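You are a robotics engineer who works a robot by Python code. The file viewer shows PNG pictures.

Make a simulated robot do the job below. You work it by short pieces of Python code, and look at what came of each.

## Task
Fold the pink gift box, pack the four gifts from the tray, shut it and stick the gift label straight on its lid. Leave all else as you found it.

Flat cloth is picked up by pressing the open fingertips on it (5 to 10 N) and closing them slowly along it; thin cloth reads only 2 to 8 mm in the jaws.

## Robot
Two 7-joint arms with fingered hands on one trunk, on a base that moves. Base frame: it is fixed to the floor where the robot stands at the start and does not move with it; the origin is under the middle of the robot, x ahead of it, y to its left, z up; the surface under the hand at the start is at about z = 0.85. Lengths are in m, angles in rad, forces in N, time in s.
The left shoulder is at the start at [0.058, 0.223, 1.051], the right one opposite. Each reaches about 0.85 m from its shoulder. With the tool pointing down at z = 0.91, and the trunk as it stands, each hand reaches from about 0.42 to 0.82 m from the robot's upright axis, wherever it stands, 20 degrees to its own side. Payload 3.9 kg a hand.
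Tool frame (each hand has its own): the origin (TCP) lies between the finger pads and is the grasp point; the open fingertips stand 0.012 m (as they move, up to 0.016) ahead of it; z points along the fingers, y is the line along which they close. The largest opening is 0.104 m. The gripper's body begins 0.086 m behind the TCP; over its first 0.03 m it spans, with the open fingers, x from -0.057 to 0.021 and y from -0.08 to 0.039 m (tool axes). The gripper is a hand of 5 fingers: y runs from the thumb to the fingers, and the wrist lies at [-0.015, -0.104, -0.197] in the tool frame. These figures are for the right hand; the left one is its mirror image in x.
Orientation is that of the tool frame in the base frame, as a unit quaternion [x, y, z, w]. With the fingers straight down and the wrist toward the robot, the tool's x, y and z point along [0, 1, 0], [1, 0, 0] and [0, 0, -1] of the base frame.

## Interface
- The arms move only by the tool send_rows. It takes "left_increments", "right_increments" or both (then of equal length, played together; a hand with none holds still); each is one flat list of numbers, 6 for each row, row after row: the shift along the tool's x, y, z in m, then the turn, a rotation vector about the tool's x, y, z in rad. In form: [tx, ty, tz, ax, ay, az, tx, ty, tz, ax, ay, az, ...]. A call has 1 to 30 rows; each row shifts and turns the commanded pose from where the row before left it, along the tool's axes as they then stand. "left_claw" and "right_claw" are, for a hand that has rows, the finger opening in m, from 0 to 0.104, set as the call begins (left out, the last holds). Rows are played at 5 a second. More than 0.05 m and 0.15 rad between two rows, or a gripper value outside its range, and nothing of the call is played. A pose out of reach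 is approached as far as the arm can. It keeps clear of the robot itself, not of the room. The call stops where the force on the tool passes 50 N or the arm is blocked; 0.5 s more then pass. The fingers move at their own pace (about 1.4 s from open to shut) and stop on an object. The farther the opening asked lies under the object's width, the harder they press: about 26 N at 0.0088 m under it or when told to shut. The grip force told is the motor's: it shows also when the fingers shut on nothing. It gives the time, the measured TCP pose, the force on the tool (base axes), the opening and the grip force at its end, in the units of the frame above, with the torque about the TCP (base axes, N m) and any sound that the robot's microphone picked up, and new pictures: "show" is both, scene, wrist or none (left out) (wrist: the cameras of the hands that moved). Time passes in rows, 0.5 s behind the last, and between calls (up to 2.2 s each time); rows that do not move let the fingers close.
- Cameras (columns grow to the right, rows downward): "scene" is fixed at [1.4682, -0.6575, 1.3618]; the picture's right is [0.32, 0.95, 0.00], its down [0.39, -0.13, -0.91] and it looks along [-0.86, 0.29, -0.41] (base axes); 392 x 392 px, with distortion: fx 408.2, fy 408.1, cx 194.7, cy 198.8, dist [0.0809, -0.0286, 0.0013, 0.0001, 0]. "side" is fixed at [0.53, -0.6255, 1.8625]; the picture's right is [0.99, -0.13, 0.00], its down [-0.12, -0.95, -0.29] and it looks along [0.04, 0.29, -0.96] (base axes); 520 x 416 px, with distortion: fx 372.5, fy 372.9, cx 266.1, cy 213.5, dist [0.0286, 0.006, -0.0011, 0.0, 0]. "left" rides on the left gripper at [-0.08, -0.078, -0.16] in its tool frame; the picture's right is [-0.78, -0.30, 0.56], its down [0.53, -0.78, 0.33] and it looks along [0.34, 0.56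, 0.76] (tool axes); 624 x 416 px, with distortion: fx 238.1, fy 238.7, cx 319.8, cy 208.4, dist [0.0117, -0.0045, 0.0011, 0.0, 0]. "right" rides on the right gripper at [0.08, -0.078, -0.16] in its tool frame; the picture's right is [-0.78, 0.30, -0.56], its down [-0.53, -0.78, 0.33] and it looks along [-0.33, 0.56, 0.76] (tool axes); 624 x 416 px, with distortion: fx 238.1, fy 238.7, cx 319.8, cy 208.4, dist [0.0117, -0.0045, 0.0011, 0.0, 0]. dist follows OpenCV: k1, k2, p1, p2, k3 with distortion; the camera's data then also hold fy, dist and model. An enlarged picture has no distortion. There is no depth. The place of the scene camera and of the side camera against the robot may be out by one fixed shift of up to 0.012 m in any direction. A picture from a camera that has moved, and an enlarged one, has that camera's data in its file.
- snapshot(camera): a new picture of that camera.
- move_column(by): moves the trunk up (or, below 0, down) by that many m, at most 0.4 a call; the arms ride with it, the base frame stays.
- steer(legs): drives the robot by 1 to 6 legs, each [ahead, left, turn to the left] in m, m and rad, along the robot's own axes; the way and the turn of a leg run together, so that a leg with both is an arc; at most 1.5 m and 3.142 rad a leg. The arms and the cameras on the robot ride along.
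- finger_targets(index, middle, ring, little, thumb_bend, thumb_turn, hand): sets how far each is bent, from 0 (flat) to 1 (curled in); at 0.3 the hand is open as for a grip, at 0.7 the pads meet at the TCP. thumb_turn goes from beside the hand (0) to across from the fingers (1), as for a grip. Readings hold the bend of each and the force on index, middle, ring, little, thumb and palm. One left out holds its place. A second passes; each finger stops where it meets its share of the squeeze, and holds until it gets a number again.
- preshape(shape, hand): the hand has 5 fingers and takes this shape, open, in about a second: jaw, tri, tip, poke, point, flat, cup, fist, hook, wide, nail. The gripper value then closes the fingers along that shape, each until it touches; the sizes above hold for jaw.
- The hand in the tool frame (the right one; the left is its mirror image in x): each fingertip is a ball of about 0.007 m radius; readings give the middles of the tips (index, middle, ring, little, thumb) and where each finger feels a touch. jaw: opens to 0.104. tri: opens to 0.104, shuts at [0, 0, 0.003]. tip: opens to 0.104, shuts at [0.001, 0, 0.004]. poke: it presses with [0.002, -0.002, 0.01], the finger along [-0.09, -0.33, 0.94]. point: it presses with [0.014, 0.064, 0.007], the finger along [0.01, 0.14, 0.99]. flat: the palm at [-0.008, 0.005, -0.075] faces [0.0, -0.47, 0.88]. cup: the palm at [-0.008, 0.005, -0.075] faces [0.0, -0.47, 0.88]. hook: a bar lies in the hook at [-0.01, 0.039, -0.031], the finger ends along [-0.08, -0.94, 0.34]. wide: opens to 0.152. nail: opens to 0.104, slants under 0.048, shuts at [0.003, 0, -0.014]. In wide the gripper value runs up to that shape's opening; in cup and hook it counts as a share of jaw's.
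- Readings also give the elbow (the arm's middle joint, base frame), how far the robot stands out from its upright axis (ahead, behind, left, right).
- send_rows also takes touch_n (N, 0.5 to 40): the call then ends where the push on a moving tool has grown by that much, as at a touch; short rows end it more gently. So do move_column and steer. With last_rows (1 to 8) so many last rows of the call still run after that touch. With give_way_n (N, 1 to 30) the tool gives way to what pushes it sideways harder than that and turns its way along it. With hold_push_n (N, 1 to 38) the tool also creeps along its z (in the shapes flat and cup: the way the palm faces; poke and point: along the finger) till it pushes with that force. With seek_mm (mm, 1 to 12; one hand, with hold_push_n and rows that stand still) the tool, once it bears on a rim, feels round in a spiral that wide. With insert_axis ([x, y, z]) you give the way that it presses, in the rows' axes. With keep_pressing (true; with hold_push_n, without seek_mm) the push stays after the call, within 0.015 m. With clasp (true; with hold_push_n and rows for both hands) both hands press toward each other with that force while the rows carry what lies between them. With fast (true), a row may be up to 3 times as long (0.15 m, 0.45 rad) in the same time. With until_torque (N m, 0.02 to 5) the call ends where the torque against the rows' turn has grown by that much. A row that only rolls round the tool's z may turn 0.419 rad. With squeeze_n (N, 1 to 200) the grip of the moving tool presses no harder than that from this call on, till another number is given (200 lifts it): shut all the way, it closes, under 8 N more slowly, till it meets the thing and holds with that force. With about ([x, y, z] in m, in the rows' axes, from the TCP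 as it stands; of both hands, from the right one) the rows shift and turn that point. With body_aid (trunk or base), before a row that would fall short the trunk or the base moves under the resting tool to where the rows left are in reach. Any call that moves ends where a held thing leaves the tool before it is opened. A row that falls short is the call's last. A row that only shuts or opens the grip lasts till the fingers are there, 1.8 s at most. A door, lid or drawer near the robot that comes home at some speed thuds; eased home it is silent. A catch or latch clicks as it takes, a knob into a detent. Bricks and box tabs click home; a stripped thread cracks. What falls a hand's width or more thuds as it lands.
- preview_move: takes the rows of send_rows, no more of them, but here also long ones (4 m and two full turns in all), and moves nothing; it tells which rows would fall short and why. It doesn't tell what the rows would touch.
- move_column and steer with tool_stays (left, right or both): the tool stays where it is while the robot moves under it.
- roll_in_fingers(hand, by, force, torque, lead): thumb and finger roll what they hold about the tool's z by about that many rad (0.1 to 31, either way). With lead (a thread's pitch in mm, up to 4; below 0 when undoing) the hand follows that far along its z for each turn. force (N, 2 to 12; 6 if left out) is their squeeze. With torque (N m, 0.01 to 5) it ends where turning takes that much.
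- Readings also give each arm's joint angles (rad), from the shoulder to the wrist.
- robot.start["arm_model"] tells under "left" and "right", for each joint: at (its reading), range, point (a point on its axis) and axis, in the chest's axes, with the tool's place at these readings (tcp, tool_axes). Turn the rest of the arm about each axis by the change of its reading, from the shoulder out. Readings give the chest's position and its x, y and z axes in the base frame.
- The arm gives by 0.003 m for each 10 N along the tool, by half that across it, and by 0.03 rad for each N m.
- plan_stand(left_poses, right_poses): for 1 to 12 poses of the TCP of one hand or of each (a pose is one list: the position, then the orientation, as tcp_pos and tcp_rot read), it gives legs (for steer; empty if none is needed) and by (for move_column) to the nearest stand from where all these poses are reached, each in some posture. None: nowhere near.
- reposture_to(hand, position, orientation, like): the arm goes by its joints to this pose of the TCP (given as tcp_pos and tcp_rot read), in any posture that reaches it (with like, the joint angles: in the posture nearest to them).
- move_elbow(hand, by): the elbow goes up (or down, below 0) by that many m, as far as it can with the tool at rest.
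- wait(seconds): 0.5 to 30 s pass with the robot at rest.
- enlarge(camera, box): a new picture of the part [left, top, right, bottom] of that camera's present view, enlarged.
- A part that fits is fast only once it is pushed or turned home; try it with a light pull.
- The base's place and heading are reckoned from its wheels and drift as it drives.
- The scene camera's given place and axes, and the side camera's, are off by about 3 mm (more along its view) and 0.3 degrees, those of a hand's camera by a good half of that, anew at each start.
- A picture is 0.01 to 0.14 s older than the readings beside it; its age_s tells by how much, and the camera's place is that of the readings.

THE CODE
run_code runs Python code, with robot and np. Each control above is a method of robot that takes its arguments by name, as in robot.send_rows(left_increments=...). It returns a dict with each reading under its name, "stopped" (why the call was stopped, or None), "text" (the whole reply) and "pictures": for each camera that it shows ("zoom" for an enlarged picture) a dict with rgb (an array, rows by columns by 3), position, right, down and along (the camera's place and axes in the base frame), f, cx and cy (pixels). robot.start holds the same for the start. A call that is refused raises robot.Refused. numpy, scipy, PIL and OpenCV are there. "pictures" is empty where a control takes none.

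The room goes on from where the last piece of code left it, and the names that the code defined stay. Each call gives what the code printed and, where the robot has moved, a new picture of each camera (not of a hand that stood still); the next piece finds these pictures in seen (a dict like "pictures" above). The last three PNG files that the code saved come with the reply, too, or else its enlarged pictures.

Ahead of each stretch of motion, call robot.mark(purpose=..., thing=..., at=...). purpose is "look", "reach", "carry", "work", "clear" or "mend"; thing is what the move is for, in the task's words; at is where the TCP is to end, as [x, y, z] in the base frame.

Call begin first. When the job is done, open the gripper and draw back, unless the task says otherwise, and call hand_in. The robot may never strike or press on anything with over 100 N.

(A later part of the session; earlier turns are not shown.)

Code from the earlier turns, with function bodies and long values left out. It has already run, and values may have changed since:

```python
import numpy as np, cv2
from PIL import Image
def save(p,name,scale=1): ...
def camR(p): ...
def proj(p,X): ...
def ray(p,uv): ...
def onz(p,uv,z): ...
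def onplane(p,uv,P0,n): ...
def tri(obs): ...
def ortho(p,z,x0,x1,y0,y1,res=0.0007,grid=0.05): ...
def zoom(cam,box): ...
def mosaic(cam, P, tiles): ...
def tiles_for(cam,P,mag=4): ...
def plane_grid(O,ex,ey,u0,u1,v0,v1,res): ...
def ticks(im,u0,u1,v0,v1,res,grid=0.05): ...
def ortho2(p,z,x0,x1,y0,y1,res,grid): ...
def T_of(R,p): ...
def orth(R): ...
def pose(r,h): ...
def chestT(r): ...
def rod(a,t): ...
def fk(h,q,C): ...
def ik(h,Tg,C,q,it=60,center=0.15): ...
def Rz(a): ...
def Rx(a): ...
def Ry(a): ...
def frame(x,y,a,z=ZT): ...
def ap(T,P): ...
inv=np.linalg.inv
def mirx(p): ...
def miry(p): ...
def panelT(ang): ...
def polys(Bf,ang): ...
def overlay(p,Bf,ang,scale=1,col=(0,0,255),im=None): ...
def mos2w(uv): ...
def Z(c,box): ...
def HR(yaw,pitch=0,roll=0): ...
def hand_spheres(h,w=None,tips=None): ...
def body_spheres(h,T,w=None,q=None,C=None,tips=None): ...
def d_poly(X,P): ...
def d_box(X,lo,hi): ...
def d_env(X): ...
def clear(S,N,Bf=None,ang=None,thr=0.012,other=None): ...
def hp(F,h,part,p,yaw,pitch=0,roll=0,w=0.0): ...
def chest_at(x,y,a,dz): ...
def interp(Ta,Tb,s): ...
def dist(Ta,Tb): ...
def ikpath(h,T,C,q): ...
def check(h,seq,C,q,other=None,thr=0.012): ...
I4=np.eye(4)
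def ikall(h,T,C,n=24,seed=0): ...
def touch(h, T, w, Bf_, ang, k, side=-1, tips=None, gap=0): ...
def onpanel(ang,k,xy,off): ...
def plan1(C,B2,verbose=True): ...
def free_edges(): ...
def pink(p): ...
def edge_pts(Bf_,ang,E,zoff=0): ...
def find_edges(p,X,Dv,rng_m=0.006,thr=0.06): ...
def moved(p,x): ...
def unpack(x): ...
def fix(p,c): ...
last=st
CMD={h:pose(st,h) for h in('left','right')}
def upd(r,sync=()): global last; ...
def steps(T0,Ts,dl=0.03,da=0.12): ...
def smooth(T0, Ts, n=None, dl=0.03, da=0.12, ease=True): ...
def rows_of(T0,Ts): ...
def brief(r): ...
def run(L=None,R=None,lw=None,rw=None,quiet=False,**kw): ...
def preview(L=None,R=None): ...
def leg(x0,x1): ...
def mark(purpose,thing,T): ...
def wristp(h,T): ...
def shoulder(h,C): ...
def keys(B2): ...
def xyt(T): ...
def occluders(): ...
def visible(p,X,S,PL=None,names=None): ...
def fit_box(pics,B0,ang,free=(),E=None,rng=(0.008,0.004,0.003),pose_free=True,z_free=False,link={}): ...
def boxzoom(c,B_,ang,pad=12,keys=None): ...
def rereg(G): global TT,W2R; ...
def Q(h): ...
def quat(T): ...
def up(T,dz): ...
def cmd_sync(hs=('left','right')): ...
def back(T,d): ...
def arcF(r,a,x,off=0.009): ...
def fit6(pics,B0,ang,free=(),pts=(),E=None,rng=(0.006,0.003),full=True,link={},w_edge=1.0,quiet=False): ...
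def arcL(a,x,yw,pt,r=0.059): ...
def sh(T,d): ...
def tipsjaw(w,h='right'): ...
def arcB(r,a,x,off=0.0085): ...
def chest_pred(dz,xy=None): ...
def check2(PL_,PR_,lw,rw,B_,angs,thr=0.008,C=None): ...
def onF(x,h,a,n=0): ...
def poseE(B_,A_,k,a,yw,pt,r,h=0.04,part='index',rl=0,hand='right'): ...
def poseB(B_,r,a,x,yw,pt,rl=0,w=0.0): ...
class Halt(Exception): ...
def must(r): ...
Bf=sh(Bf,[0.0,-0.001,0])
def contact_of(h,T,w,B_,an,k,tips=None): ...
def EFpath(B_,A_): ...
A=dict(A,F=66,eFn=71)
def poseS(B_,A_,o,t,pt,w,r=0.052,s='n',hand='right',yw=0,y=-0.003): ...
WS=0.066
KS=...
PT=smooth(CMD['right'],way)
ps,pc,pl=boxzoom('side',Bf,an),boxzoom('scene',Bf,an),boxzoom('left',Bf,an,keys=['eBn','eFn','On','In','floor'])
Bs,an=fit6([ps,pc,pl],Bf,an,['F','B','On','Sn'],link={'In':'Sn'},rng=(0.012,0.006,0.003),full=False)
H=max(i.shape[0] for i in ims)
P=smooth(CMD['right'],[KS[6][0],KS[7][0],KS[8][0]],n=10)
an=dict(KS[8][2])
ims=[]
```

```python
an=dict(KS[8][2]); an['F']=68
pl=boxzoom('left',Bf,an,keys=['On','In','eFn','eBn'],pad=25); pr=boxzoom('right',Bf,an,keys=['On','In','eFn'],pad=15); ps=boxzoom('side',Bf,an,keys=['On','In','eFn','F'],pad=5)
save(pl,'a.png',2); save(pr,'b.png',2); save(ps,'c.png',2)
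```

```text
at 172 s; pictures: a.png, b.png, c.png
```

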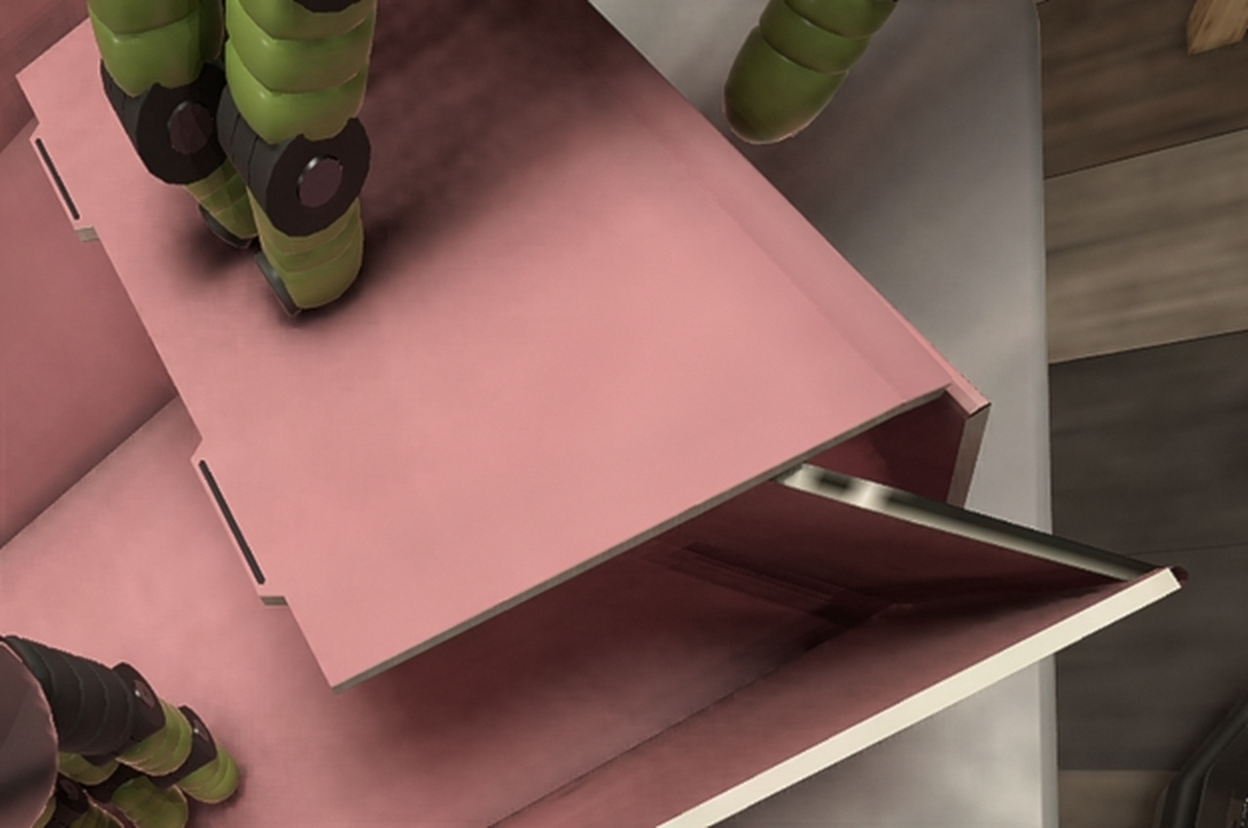

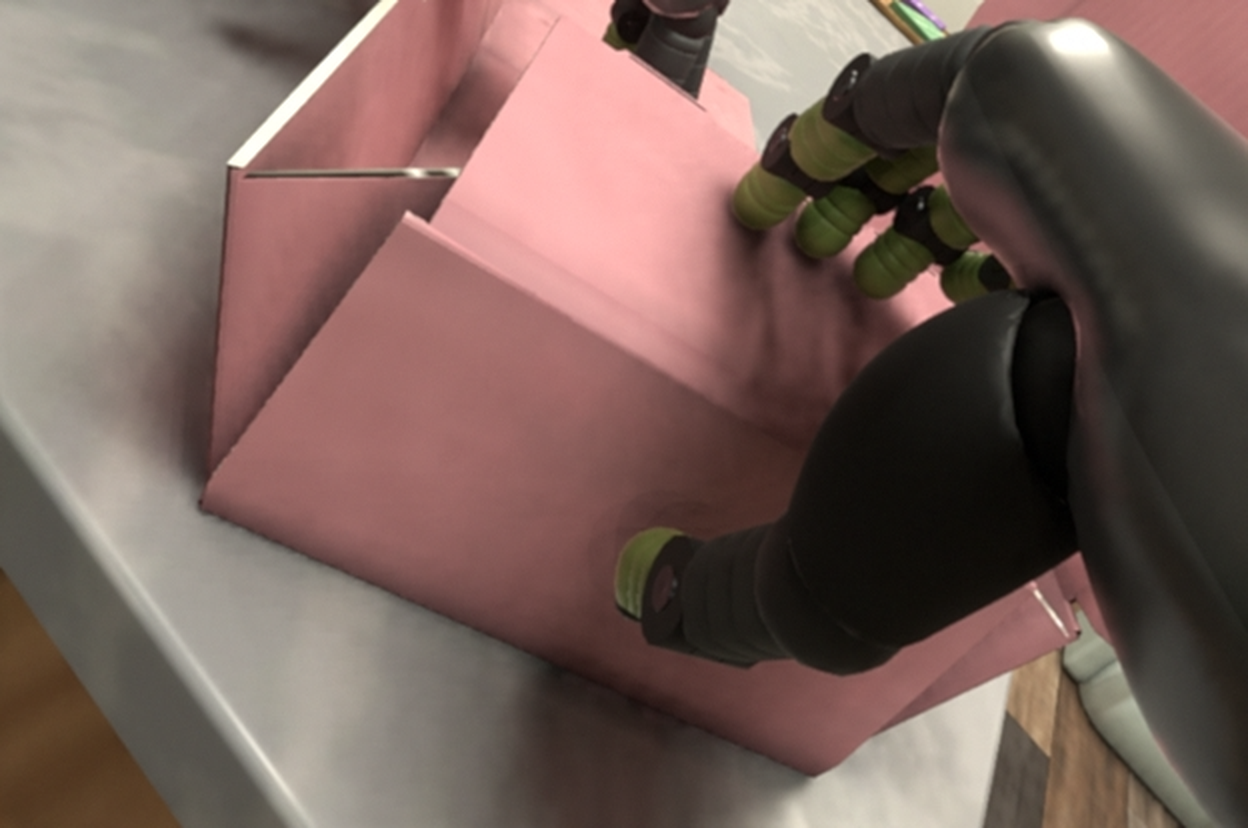

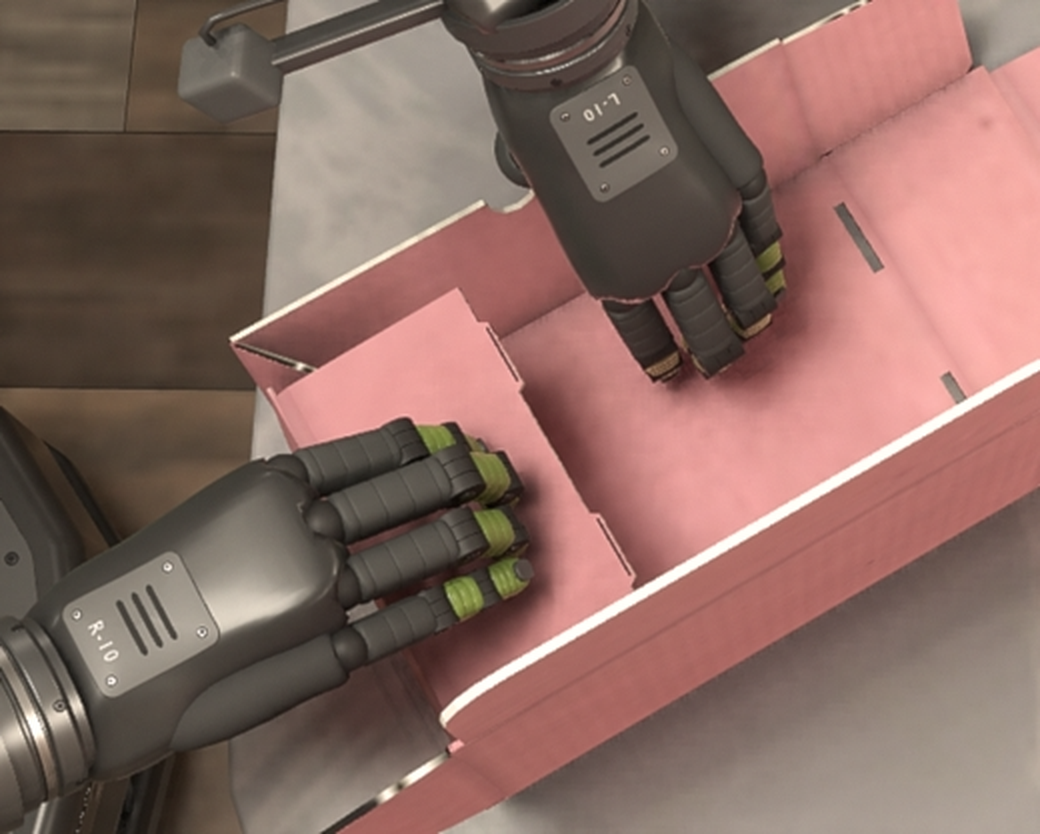

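```python
robot.mark(purpose='work',thing='front wall of the gift box',at=[float(v) for v in last['left_tcp_pos']])
r=robot.finger_targets(hand='left',thumb_bend=0.52)
last=r; brief(r); print(r['left_bend'],r['left_fingertips'],r['left_touch'])
pl=boxzoom('left',Bf,an,keys=['On','In','eFn','eBn','F'],pad=25); save(pl,'a.png',2)
```

```text
t 172.7 stopped=None
 l p[ 0.4628 -0.2863  0.8757] err 3.4mm/0.5deg F[-3.7, 3.4, 24.8] w0.0693 g12.7 ff[0.1, 24.5, 0.0, 0.1, 0.1, 0.0] q[ 1.7  0.7 -1.6  1.3  1.7 -1.1 -0.2]
 r p[ 0.3817 -0.4071  0.9262] err 5.3mm/1.1deg F[1.4, 1.3, 7.8] w0.0672 g0.1 ff[0.1, 7.4, 0.0, 0.0, 0.0, 0.0] q[ 1.1  0.4 -0.9  1.9  0.5 -1.   0.5]
[0.36, 0.35, 0.35, 0.37, 0.51, 0.98] [[-0.0065, 0.0516, 0.0046], [0.011, 0.0516, 0.0049], [0.028, 0.0532, 0.001], [0.0433, 0.0511, -0.0156], [-0.0032, -0.0313, 0.0036]] [None, [0.0075, 0.0539, 0.0118], None, None, None]
at 173 s; pictures: scene, left, side, a.png
```

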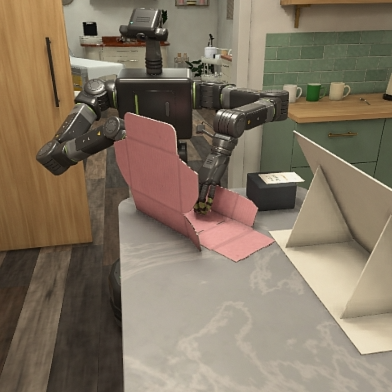

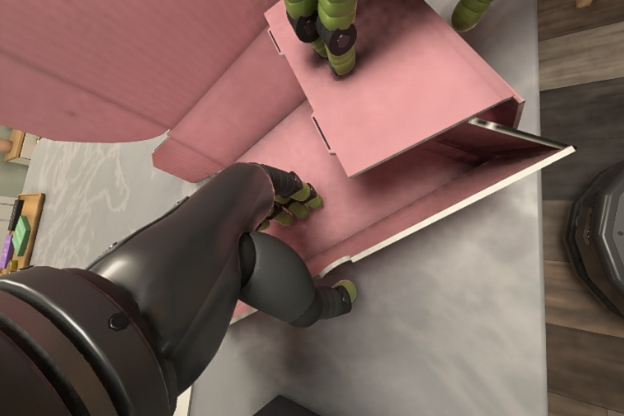

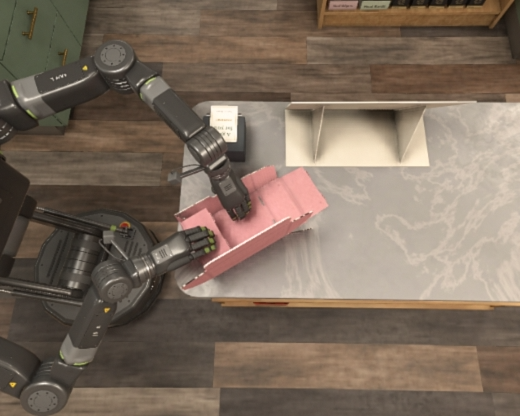

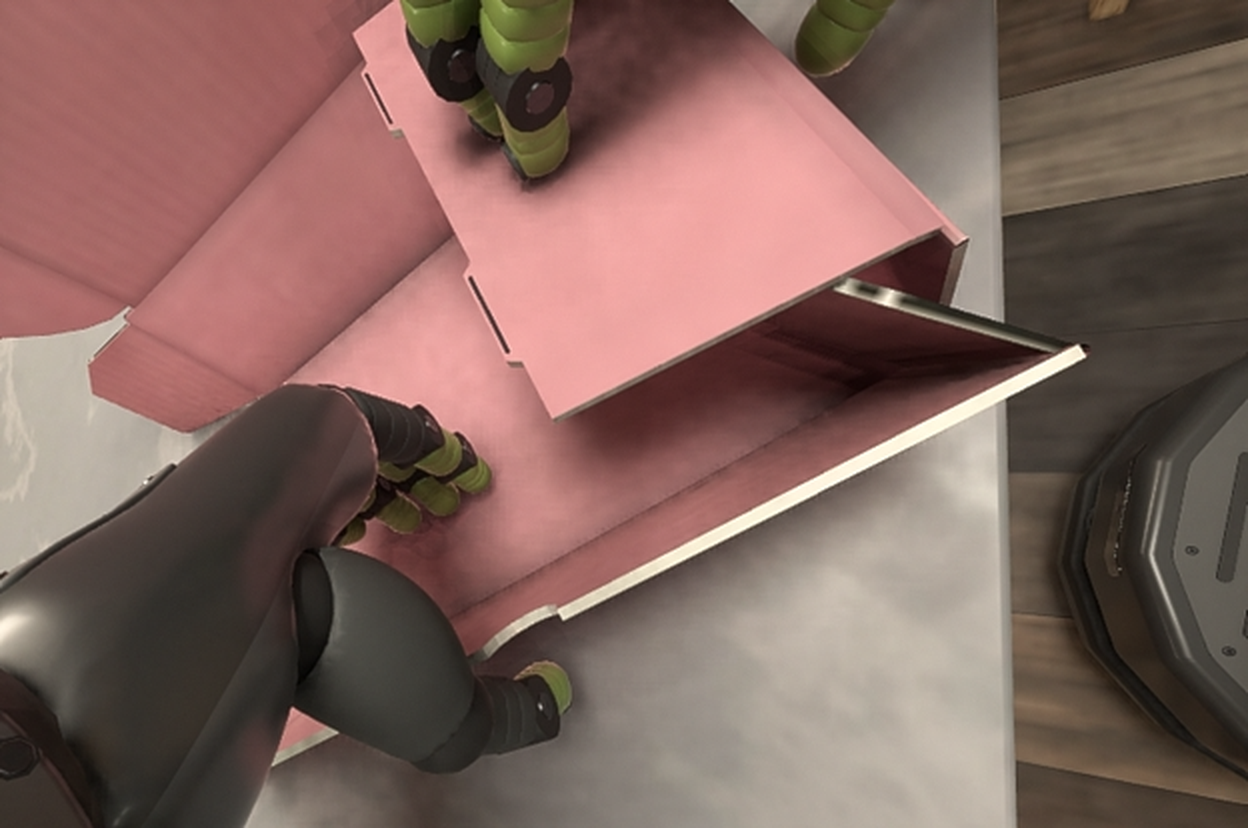

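```python
r=robot.finger_targets(hand='left',thumb_bend=0.74)
last=r; brief(r); print(r['left_bend'],r['left_fingertips'],r['left_touch'])
pl=boxzoom('left',Bf,an,keys=['On','In','eFn','eBn','F'],pad=25); save(pl,'a.png',2)
pr=boxzoom('right',Bf,an,keys=['On','In','eFn'],pad=15); ps=boxzoom('side',Bf,an,keys=['On','In','eFn','F'],pad=5)
an2=dict(an); an2.update(F=80,eFn=105)
B_,a_=fit6([pl,pr,ps],Bf,an2,free=('F','On','B'),full=False,rng=(0.01,0.004))
```

```text
t 174.0 stopped=None
 l p[ 0.4633 -0.2829  0.8756] err 6.3mm/0.3deg F[-4.7, 9.5, 25.1] w0.0271 g18.6 ff[0.0, 28.5, 0.0, 0.1, 8.2, 0.0] q[ 1.7  0.7 -1.6  1.3  1.7 -1.1 -0.2]
 r p[ 0.3822 -0.4072  0.9239] err 3.2mm/0.7deg F[0.0, -1.6, 5.5] w0.0645 g0.1 ff[0.0, 4.6, 0.0, 0.0, 0.0, 0.0] q[ 1.1  0.4 -0.9  1.9  0.6 -1.   0.5]
[0.36, 0.29, 0.35, 0.37, 0.85, 1.0] [[-0.0065, 0.0516, 0.0046], [0.0109, 0.0616, 0.0032], [0.028, 0.0532, 0.001], [0.0433, 0.0511, -0.0156], [-0.0036, 0.0104, -0.0041]] [None, [0.0071, 0.0645, 0.0101], None, None, [-0.0041, 0.0162, -0.0046]]
fit [ 0.4756 -0.3775  0.85  ] zyx [22.5  0.   0. ] {'F': 74.8, 'On': 91.9, 'B': 75.4} n [19, 6, 31] med 0.39 pts
at 174 s; pictures: scene, left, side, a.png
```

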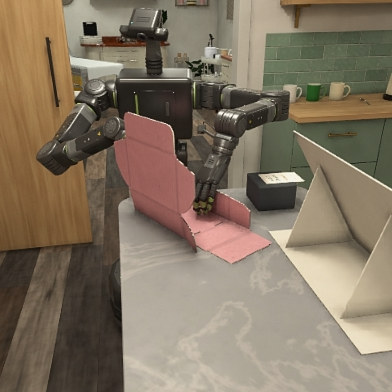

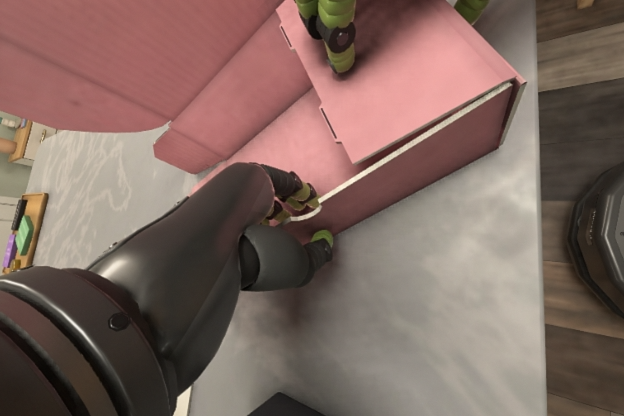

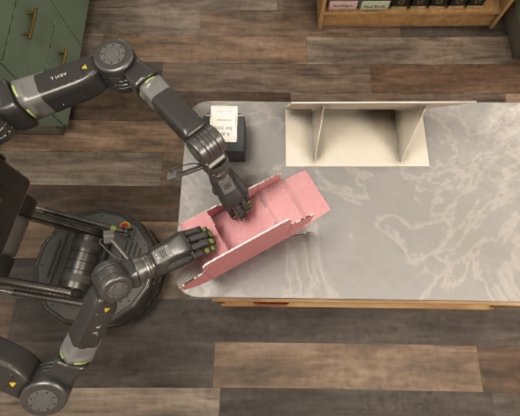

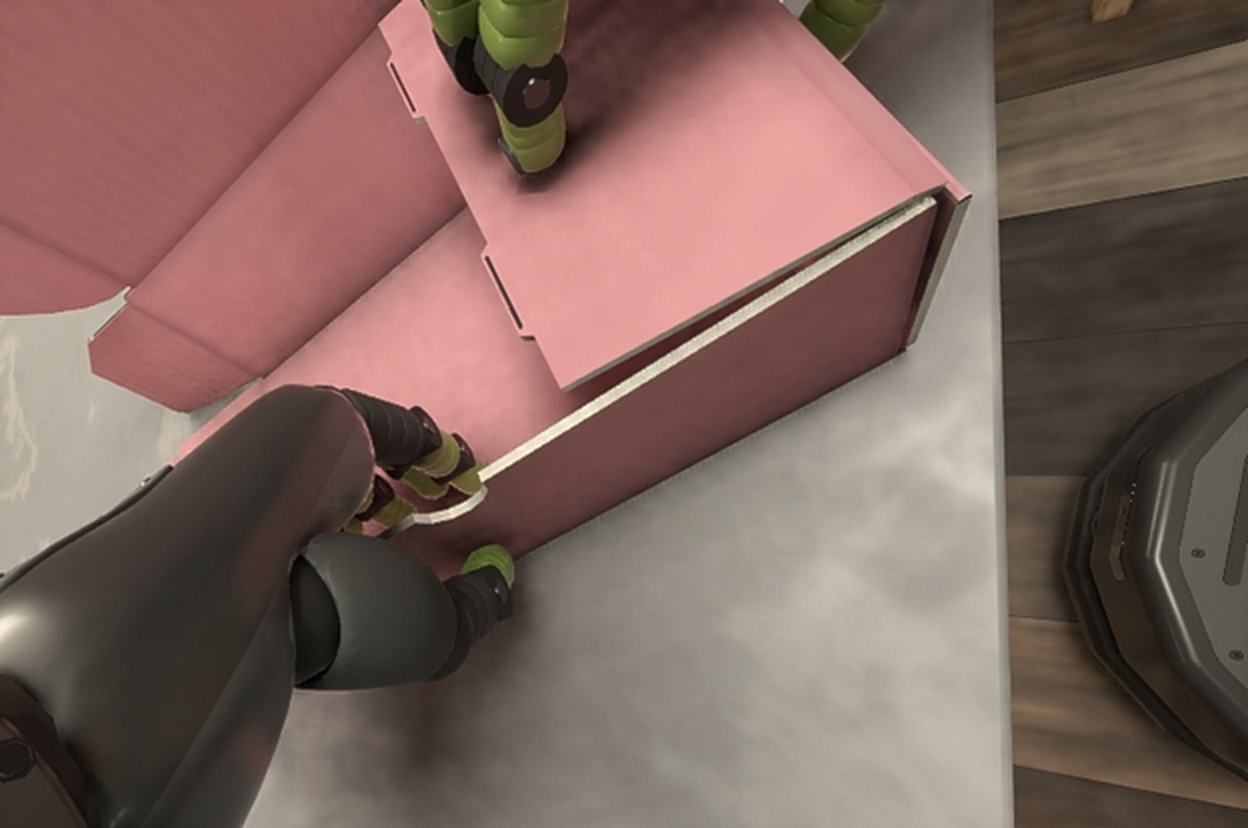

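```python
an2.update(F=91,eFn=100)
pc=boxzoom('scene',Bf,an2,keys=['floor','F','B','Ip','Op'])
ps2=boxzoom('side',Bf,an2,keys=['floor','F','B','On','In','Op','Ip'],pad=5)
B_,a_=fit6([pl,pr,ps2,pc],B_,an2,free=('F','On','B','Sn'),full=False,rng=(0.008,0.005,0.003),link={'In':'Sn'})
Image.fromarray(overlay(pl,B_,a_,2)).save('a.png');Image.fromarray(overlay(pr,B_,a_,2)).save('b.png');Image.fromarray(overlay(ps2,B_,a_,2)).save('c.png')
print(ap(inv(B_)@pose(last,'left'),last['left_fingertips']).round(4)); print(ap(inv(B_)@pose(last,'right'),last['right_fingertips']).round(4))
```

```text
fit [ 0.476  -0.3787  0.85  ] zyx [21.9  0.   0. ] {'F': 92.0, 'On': 92.3, 'B': 75.6, 'Sn': 44.0} n [27, 15, 85, 60] med 0.53 pts 
[[0.0213 0.0436 0.0108]
 [0.0395 0.0348 0.0105]
 [0.0559 0.0439 0.0145]
 [0.071  0.0438 0.0314]
 [0.0211 0.0824 0.0275]]
[[-0.0615  0.0165  0.0914]
 [-0.066  -0.0013  0.0899]
 [-0.0623 -0.0171  0.0947]
 [-0.0666 -0.0319  0.1075]
 [-0.1316  0.0078  0.0496]]
at 174 s; pictures: a.png, b.png, c.png
```

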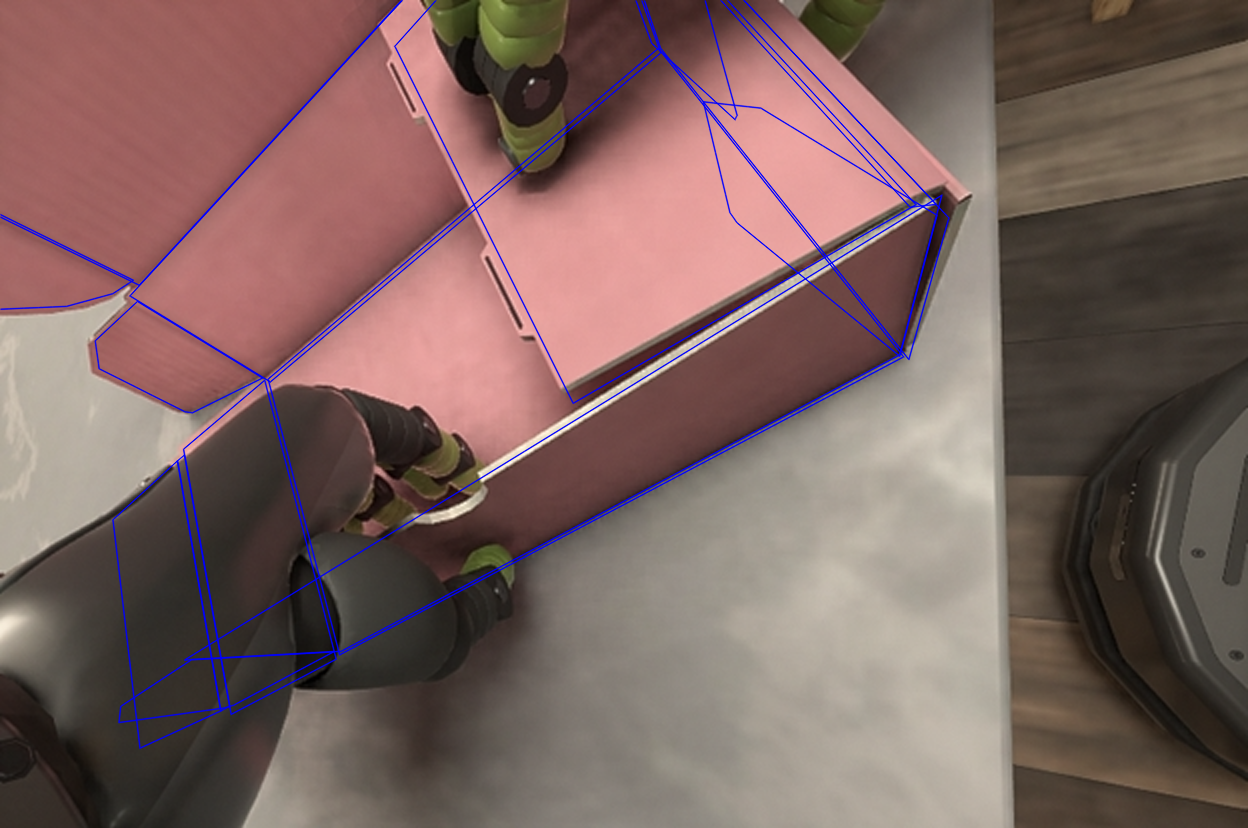

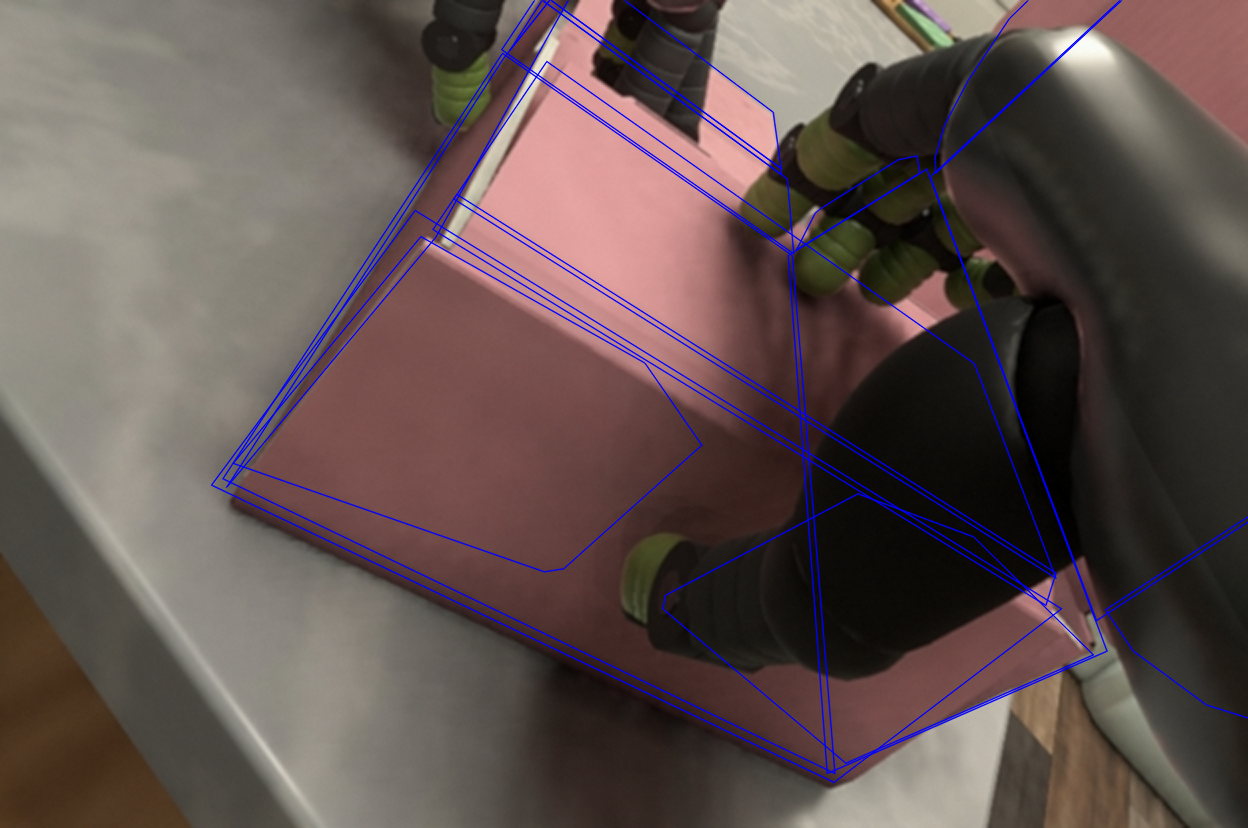

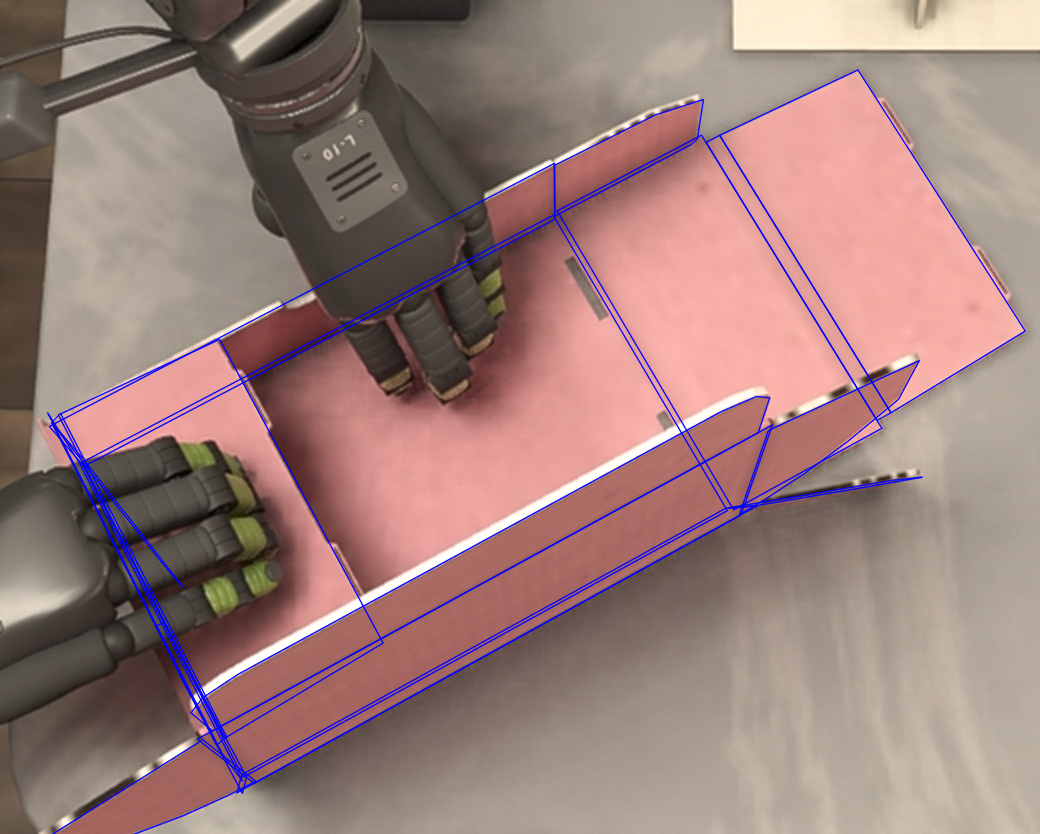

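```python
Bf=B_
def zat(c,X,half=35,asp=1.5):
    p=fix(robot.snapshot(camera=c)['pictures'][c],c); u,v=proj(p,X)[0]; H,W=p['rgb'].shape[:2]
    a=W/H; u=np.clip(u,half*a,W-half*a); v=np.clip(v,half,H-half)
    return Z(c,[u-half*a,v-half,u+half*a,v+half])
X=ap(Bf,[-0.105,0.075,0.075])
save(zat('left',X,40),'a.png',2); save(zat('right',X,35),'b.png',2); save(zat('left',ap(Bf,[-0.08,-0.075,0.075]),45),'c.png',2)
```

```text
at 174 s; pictures: a.png, b.png, c.png
```

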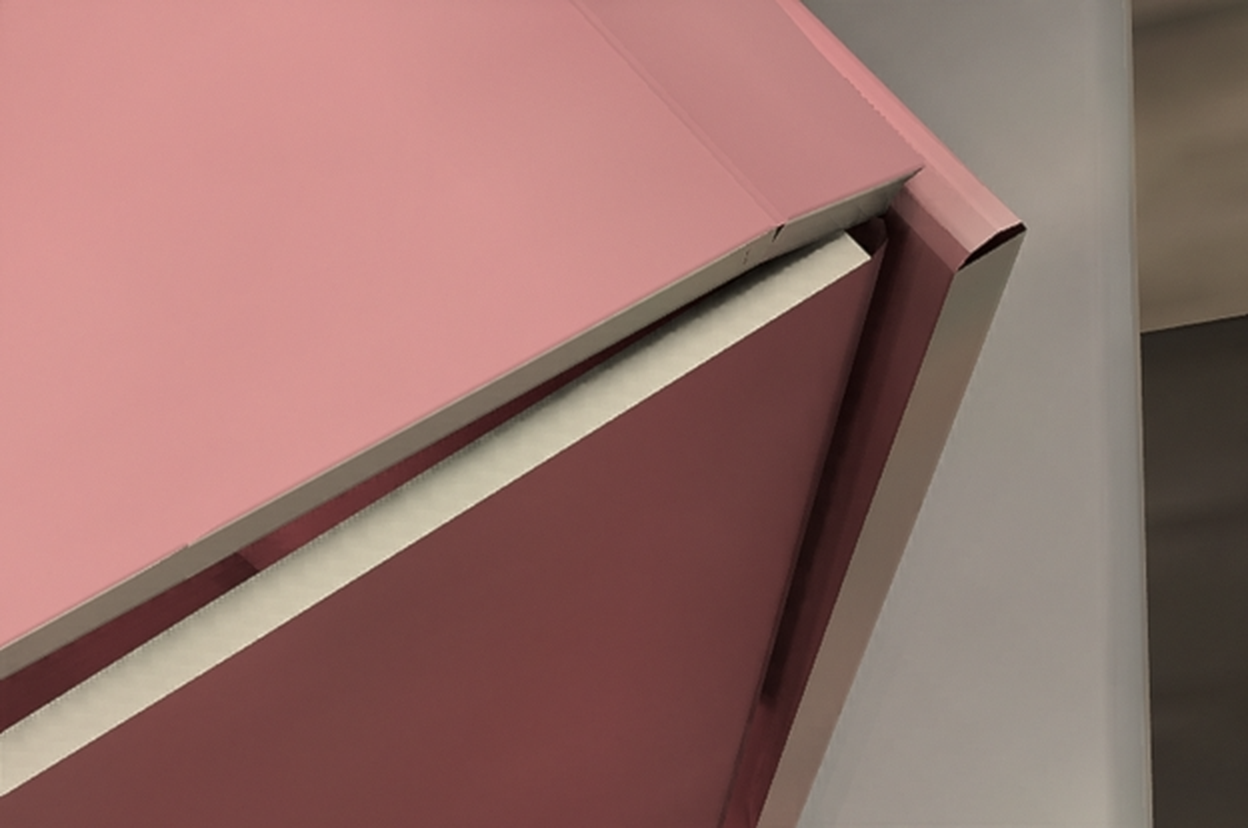

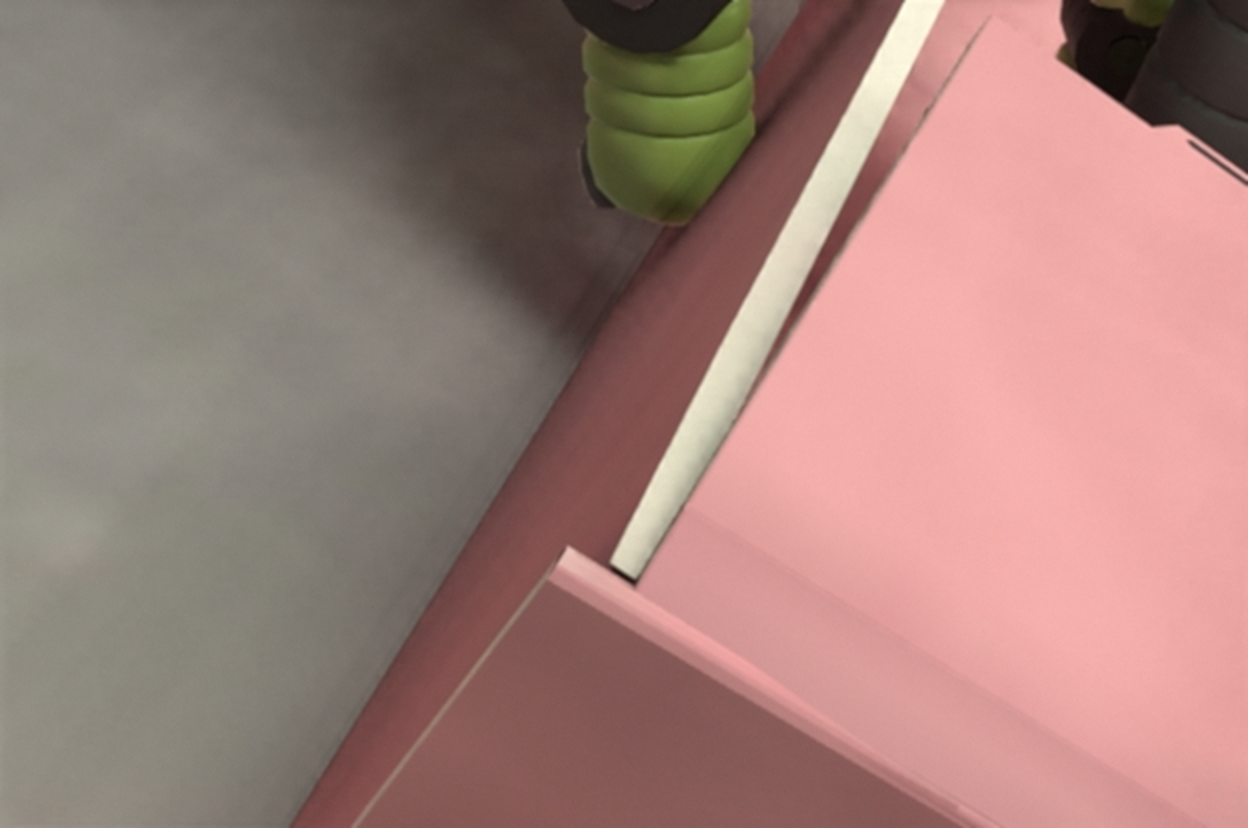

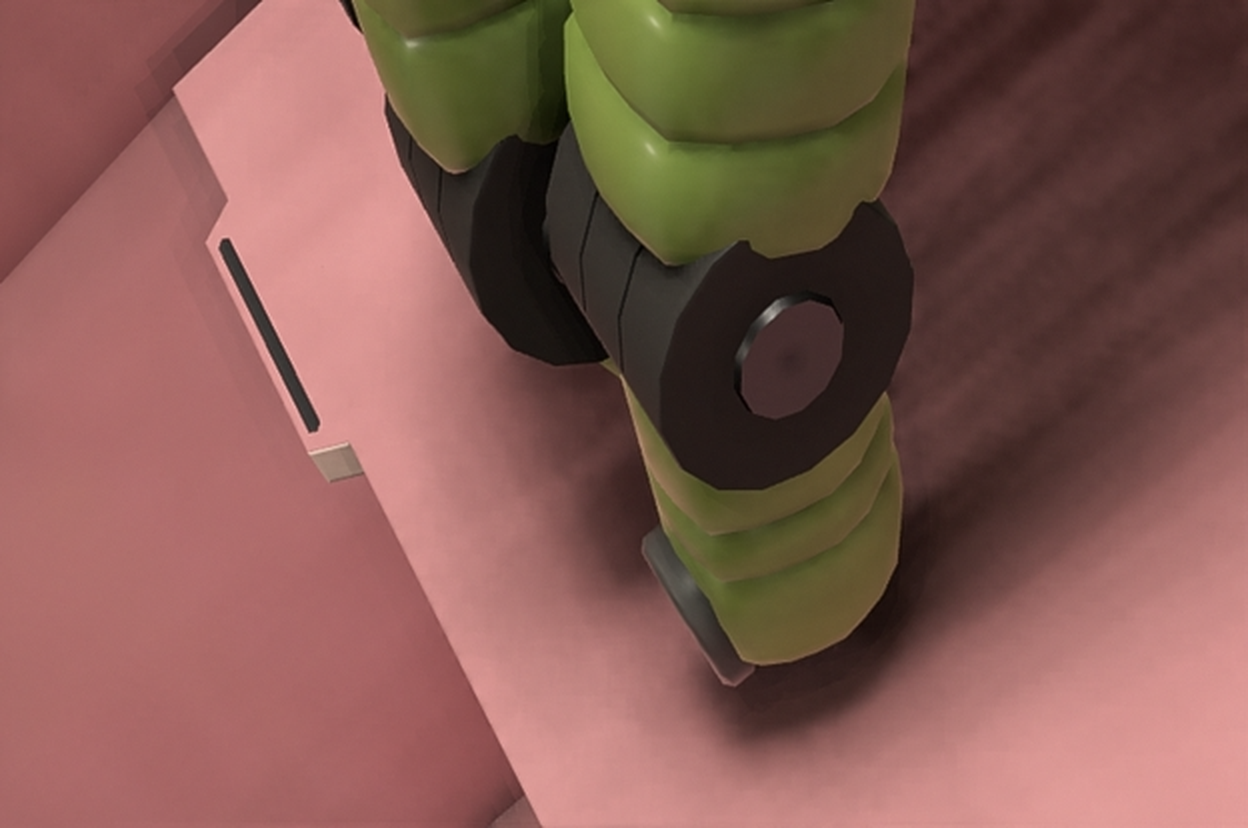

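```python
def pinchpose(B_,hand,s,ztip,pt,w,xth=0.1305,y=-0.003,yw=0):
    # thumb tip at |x|=xth outside the side wall, middle fingertip at height ztip
    sx=-1 if s=='n' else 1
    T=hp(I4,hand,'middle',[0,y,ztip],yw+(0 if s=='n' else 180),pt,w=max(w,1e-4)); th_=ap(T,tipsjaw(max(w,1e-4),hand)[4]); T[0,3]+=sx*xth-th_[0]
    return B_@T
Rb=(inv(Bf)@CMD['right'])[:3,:3]; p0=np.rad2deg(np.arctan2(Rb[0,2],-Rb[2,2])); print('pitch now',p0)
RL=[(0.054,[(0.080,29),(0.070,25),(0.061,21)]),(0.039,[(0.054,17),(0.048,13),(0.043,10)]),(0.022,[(0.038,6),(0.034,3),(0.032,1)])]
Cc=chestT(last); q=Q('right'); oL=body_spheres('left',pose(last,'left'),None,Q('left'),Cc,tips=last['left_fingertips'])
for w,rows in RL:
    for z,pt in rows:
        T=pinchpose(Bf,'right','n',z,pt,w); q,e,er=ikpath('right',T,Cc,q); tp=ap(inv(Bf)@T,tipsjaw(w,'right'))
        print(w,tp[1].round(3),tp[4].round(3),'ik %.0f'%(e*1000),q.round(1),clear(*body_spheres('right',T,w,q,Cc),Bf,dict(a_,Sn=90,In=90),0.006,oL))
```

```text
pitch now 30.989150039560982
0.054 [-0.069 -0.003  0.08 ] [-0.13   0.008  0.048] ik 0 [ 1.1  0.4 -0.9  1.9  0.6 -1.   0.5] ['thumbTip-On 5']
0.054 [-0.067 -0.003  0.07 ] [-0.13   0.008  0.042] ik 0 [ 1.1  0.4 -1.   1.8  0.6 -1.1  0.5] ['thumbTip-On 4']
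0.054 [-0.066 -0.003  0.061] [-0.13   0.008  0.038] ik 0 [ 1.2  0.4 -1.   1.8  0.7 -1.1  0.5] ['thumbTip-On 4']
0.039 [-0.078 -0.003  0.054] [-0.13   0.008  0.04 ] ik 0 [ 1.2  0.4 -1.   1.8  0.7 -1.2  0.5] ['thumbTip-On 4']
0.039 [-0.078 -0.003  0.048] [-0.131  0.008  0.037] ik 0 [ 1.2  0.3 -1.   1.7  0.8 -1.2  0.5] ['thumbTip-On 4']
0.039 [-0.077 -0.003  0.043] [-0.131  0.008  0.035] ik 0 [ 1.3  0.3 -1.   1.7  0.8 -1.2  0.5] ['thumbTip-On 4']
0.022 [-0.094 -0.003  0.038] [-0.131  0.008  0.036] ik 0 [ 1.3  0.3 -1.1  1.7  0.9 -1.3  0.5] ['indexTip-eFn 3', 'thumbTip-On 4']
0.022 [-0.093 -0.003  0.034] [-0.131  0.008  0.034] ik 0 [ 1.3  0.3 -1.1  1.6  0.9 -1.3  0.5] ['indexTip-eFn 3', 'thumbTip-On 4']
0.022 [-0.093 -0.003  0.032] [-0.13   0.008  0.033] ik 0 [ 1.4  0.3 -1.1  1.6  0.9 -1.3  0.5] ['indexTip-eFn 3', 'thumbTip-On 4']
at 174 s; pictures: none, as the robot has not moved
```

```python
def tipsB(h,B_=None):
    return ap(inv(Bf if B_ is None else B_)@pose(last,h),last[h+'_fingertips'])
mark('work','near inner wall of the gift box',pinchpose(Bf,'right','n',0.032,1,0.022))
for w,rows in RL[:2]:
    r=must(run(R=[pinchpose(Bf,'right','n',z,pt,w) for z,pt in rows],rw=w)); print(tipsB('right').round(3).tolist())
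    if np.linalg.norm(r['right_contact_force'])>16: break
pl=boxzoom('left',Bf,dict(a_,Sn=70,In=70),keys=['On','In','eFn','eBn'],pad=25); save(pl,'a.png',2)
```

```text
t 175.2 stopped=None
 l p[ 0.4613 -0.2833  0.8769] err 6.8mm/0.3deg F[-4.2, 9.5, 23.5] w0.0266 g18.0 ff[0.0, 28.0, 0.0, 0.1, 7.4, 0.1] q[ 1.7  0.7 -1.6  1.3  1.7 -1.1 -0.2]
 r p[ 0.3795 -0.4072  0.9216] err 19.3mm/2.9deg F[-5.8, -0.8, 23.4] w0.0549 g0.0 ff[6.7, 15.3, 0.0, 0.0, 0.0, 0.0] q[ 1.2  0.4 -1.   1.8  0.6 -1.1  0.5]
   >> right joints allow a turn about the tool's z of: [1.396, -3.142]
[[-0.067, 0.015, 0.083], [-0.066, -0.001, 0.084], [-0.069, -0.018, 0.086], [-0.071, -0.033, 0.097], [-0.131, 0.008, 0.055]]
at 175 s; pictures: scene, right, side, a.png
```

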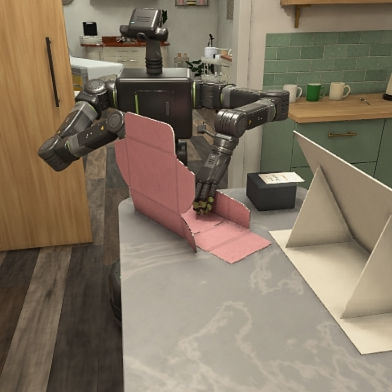

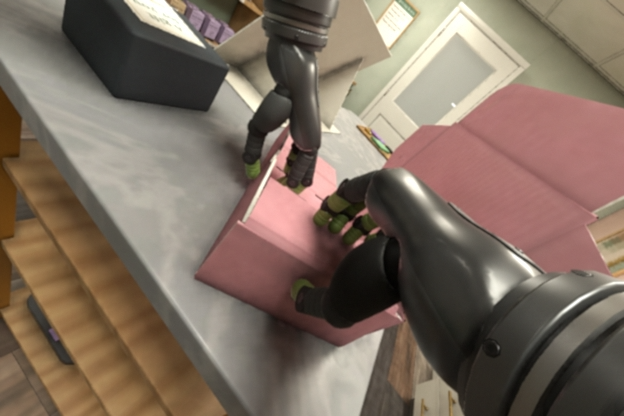

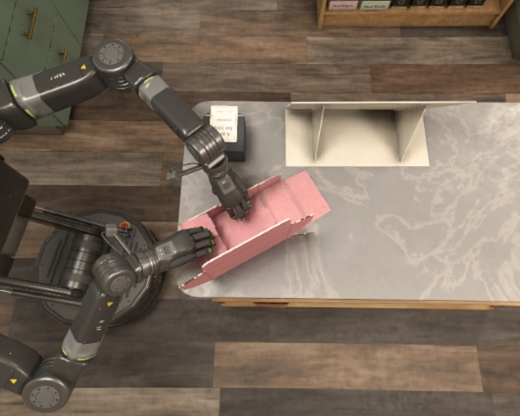

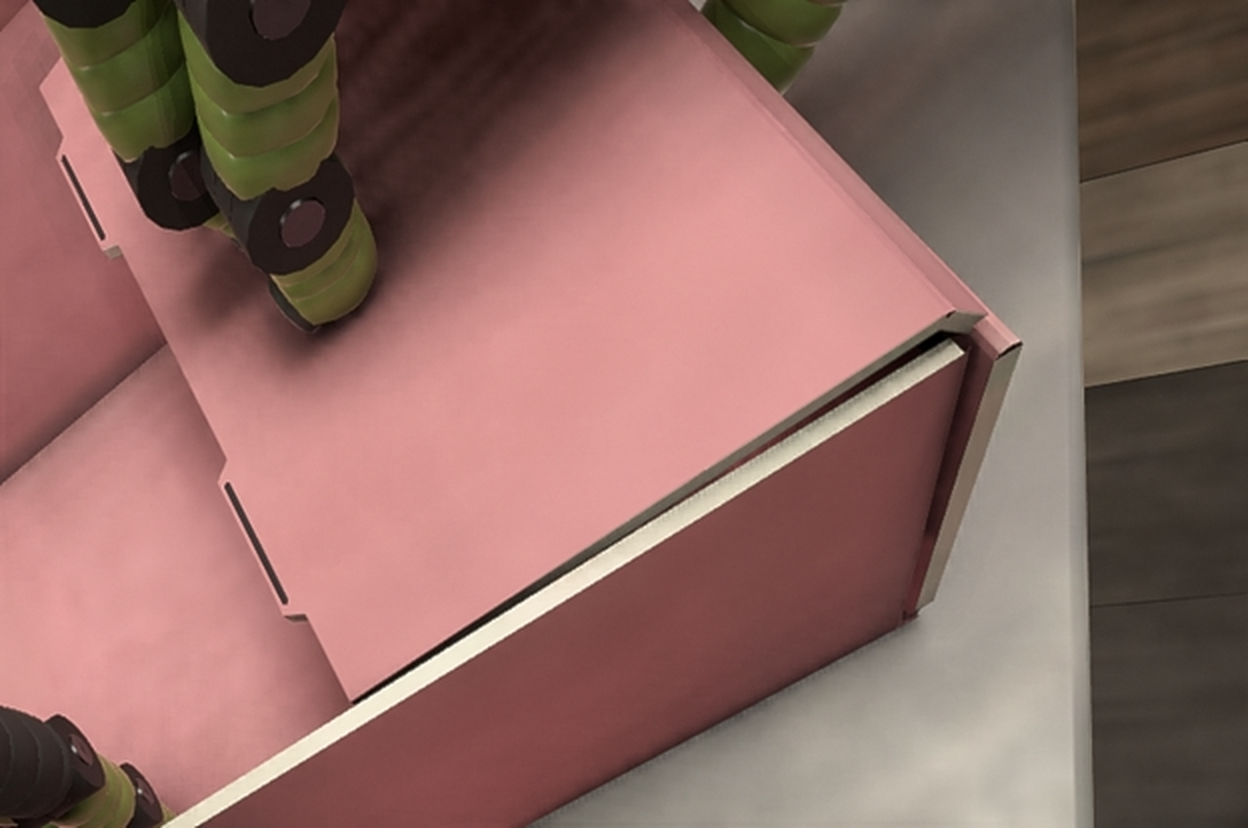

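```python
save(zat('left',ap(Bf,[-0.09,0.075,0.075]),60),'a.png',2); save(zat('right',ap(Bf,[-0.115,-0.085,0.06]),50),'b.png',2); save(zat('side',ap(Bf,[-0.09,-0.03,0.07]),36),'c.png',2)
print(last['right_touch'],last['right_wrist_torque'],last['right_bend'])
```

```text
[[0.0084, 0.035, 0.0103], [-0.0092, 0.0352, 0.0102], None, None, None] [0.24, -0.84, 0.04] [0.49, 0.48, 0.49, 0.5, 0.5, 1.0]
at 175 s; pictures: a.png, b.png, c.png
```

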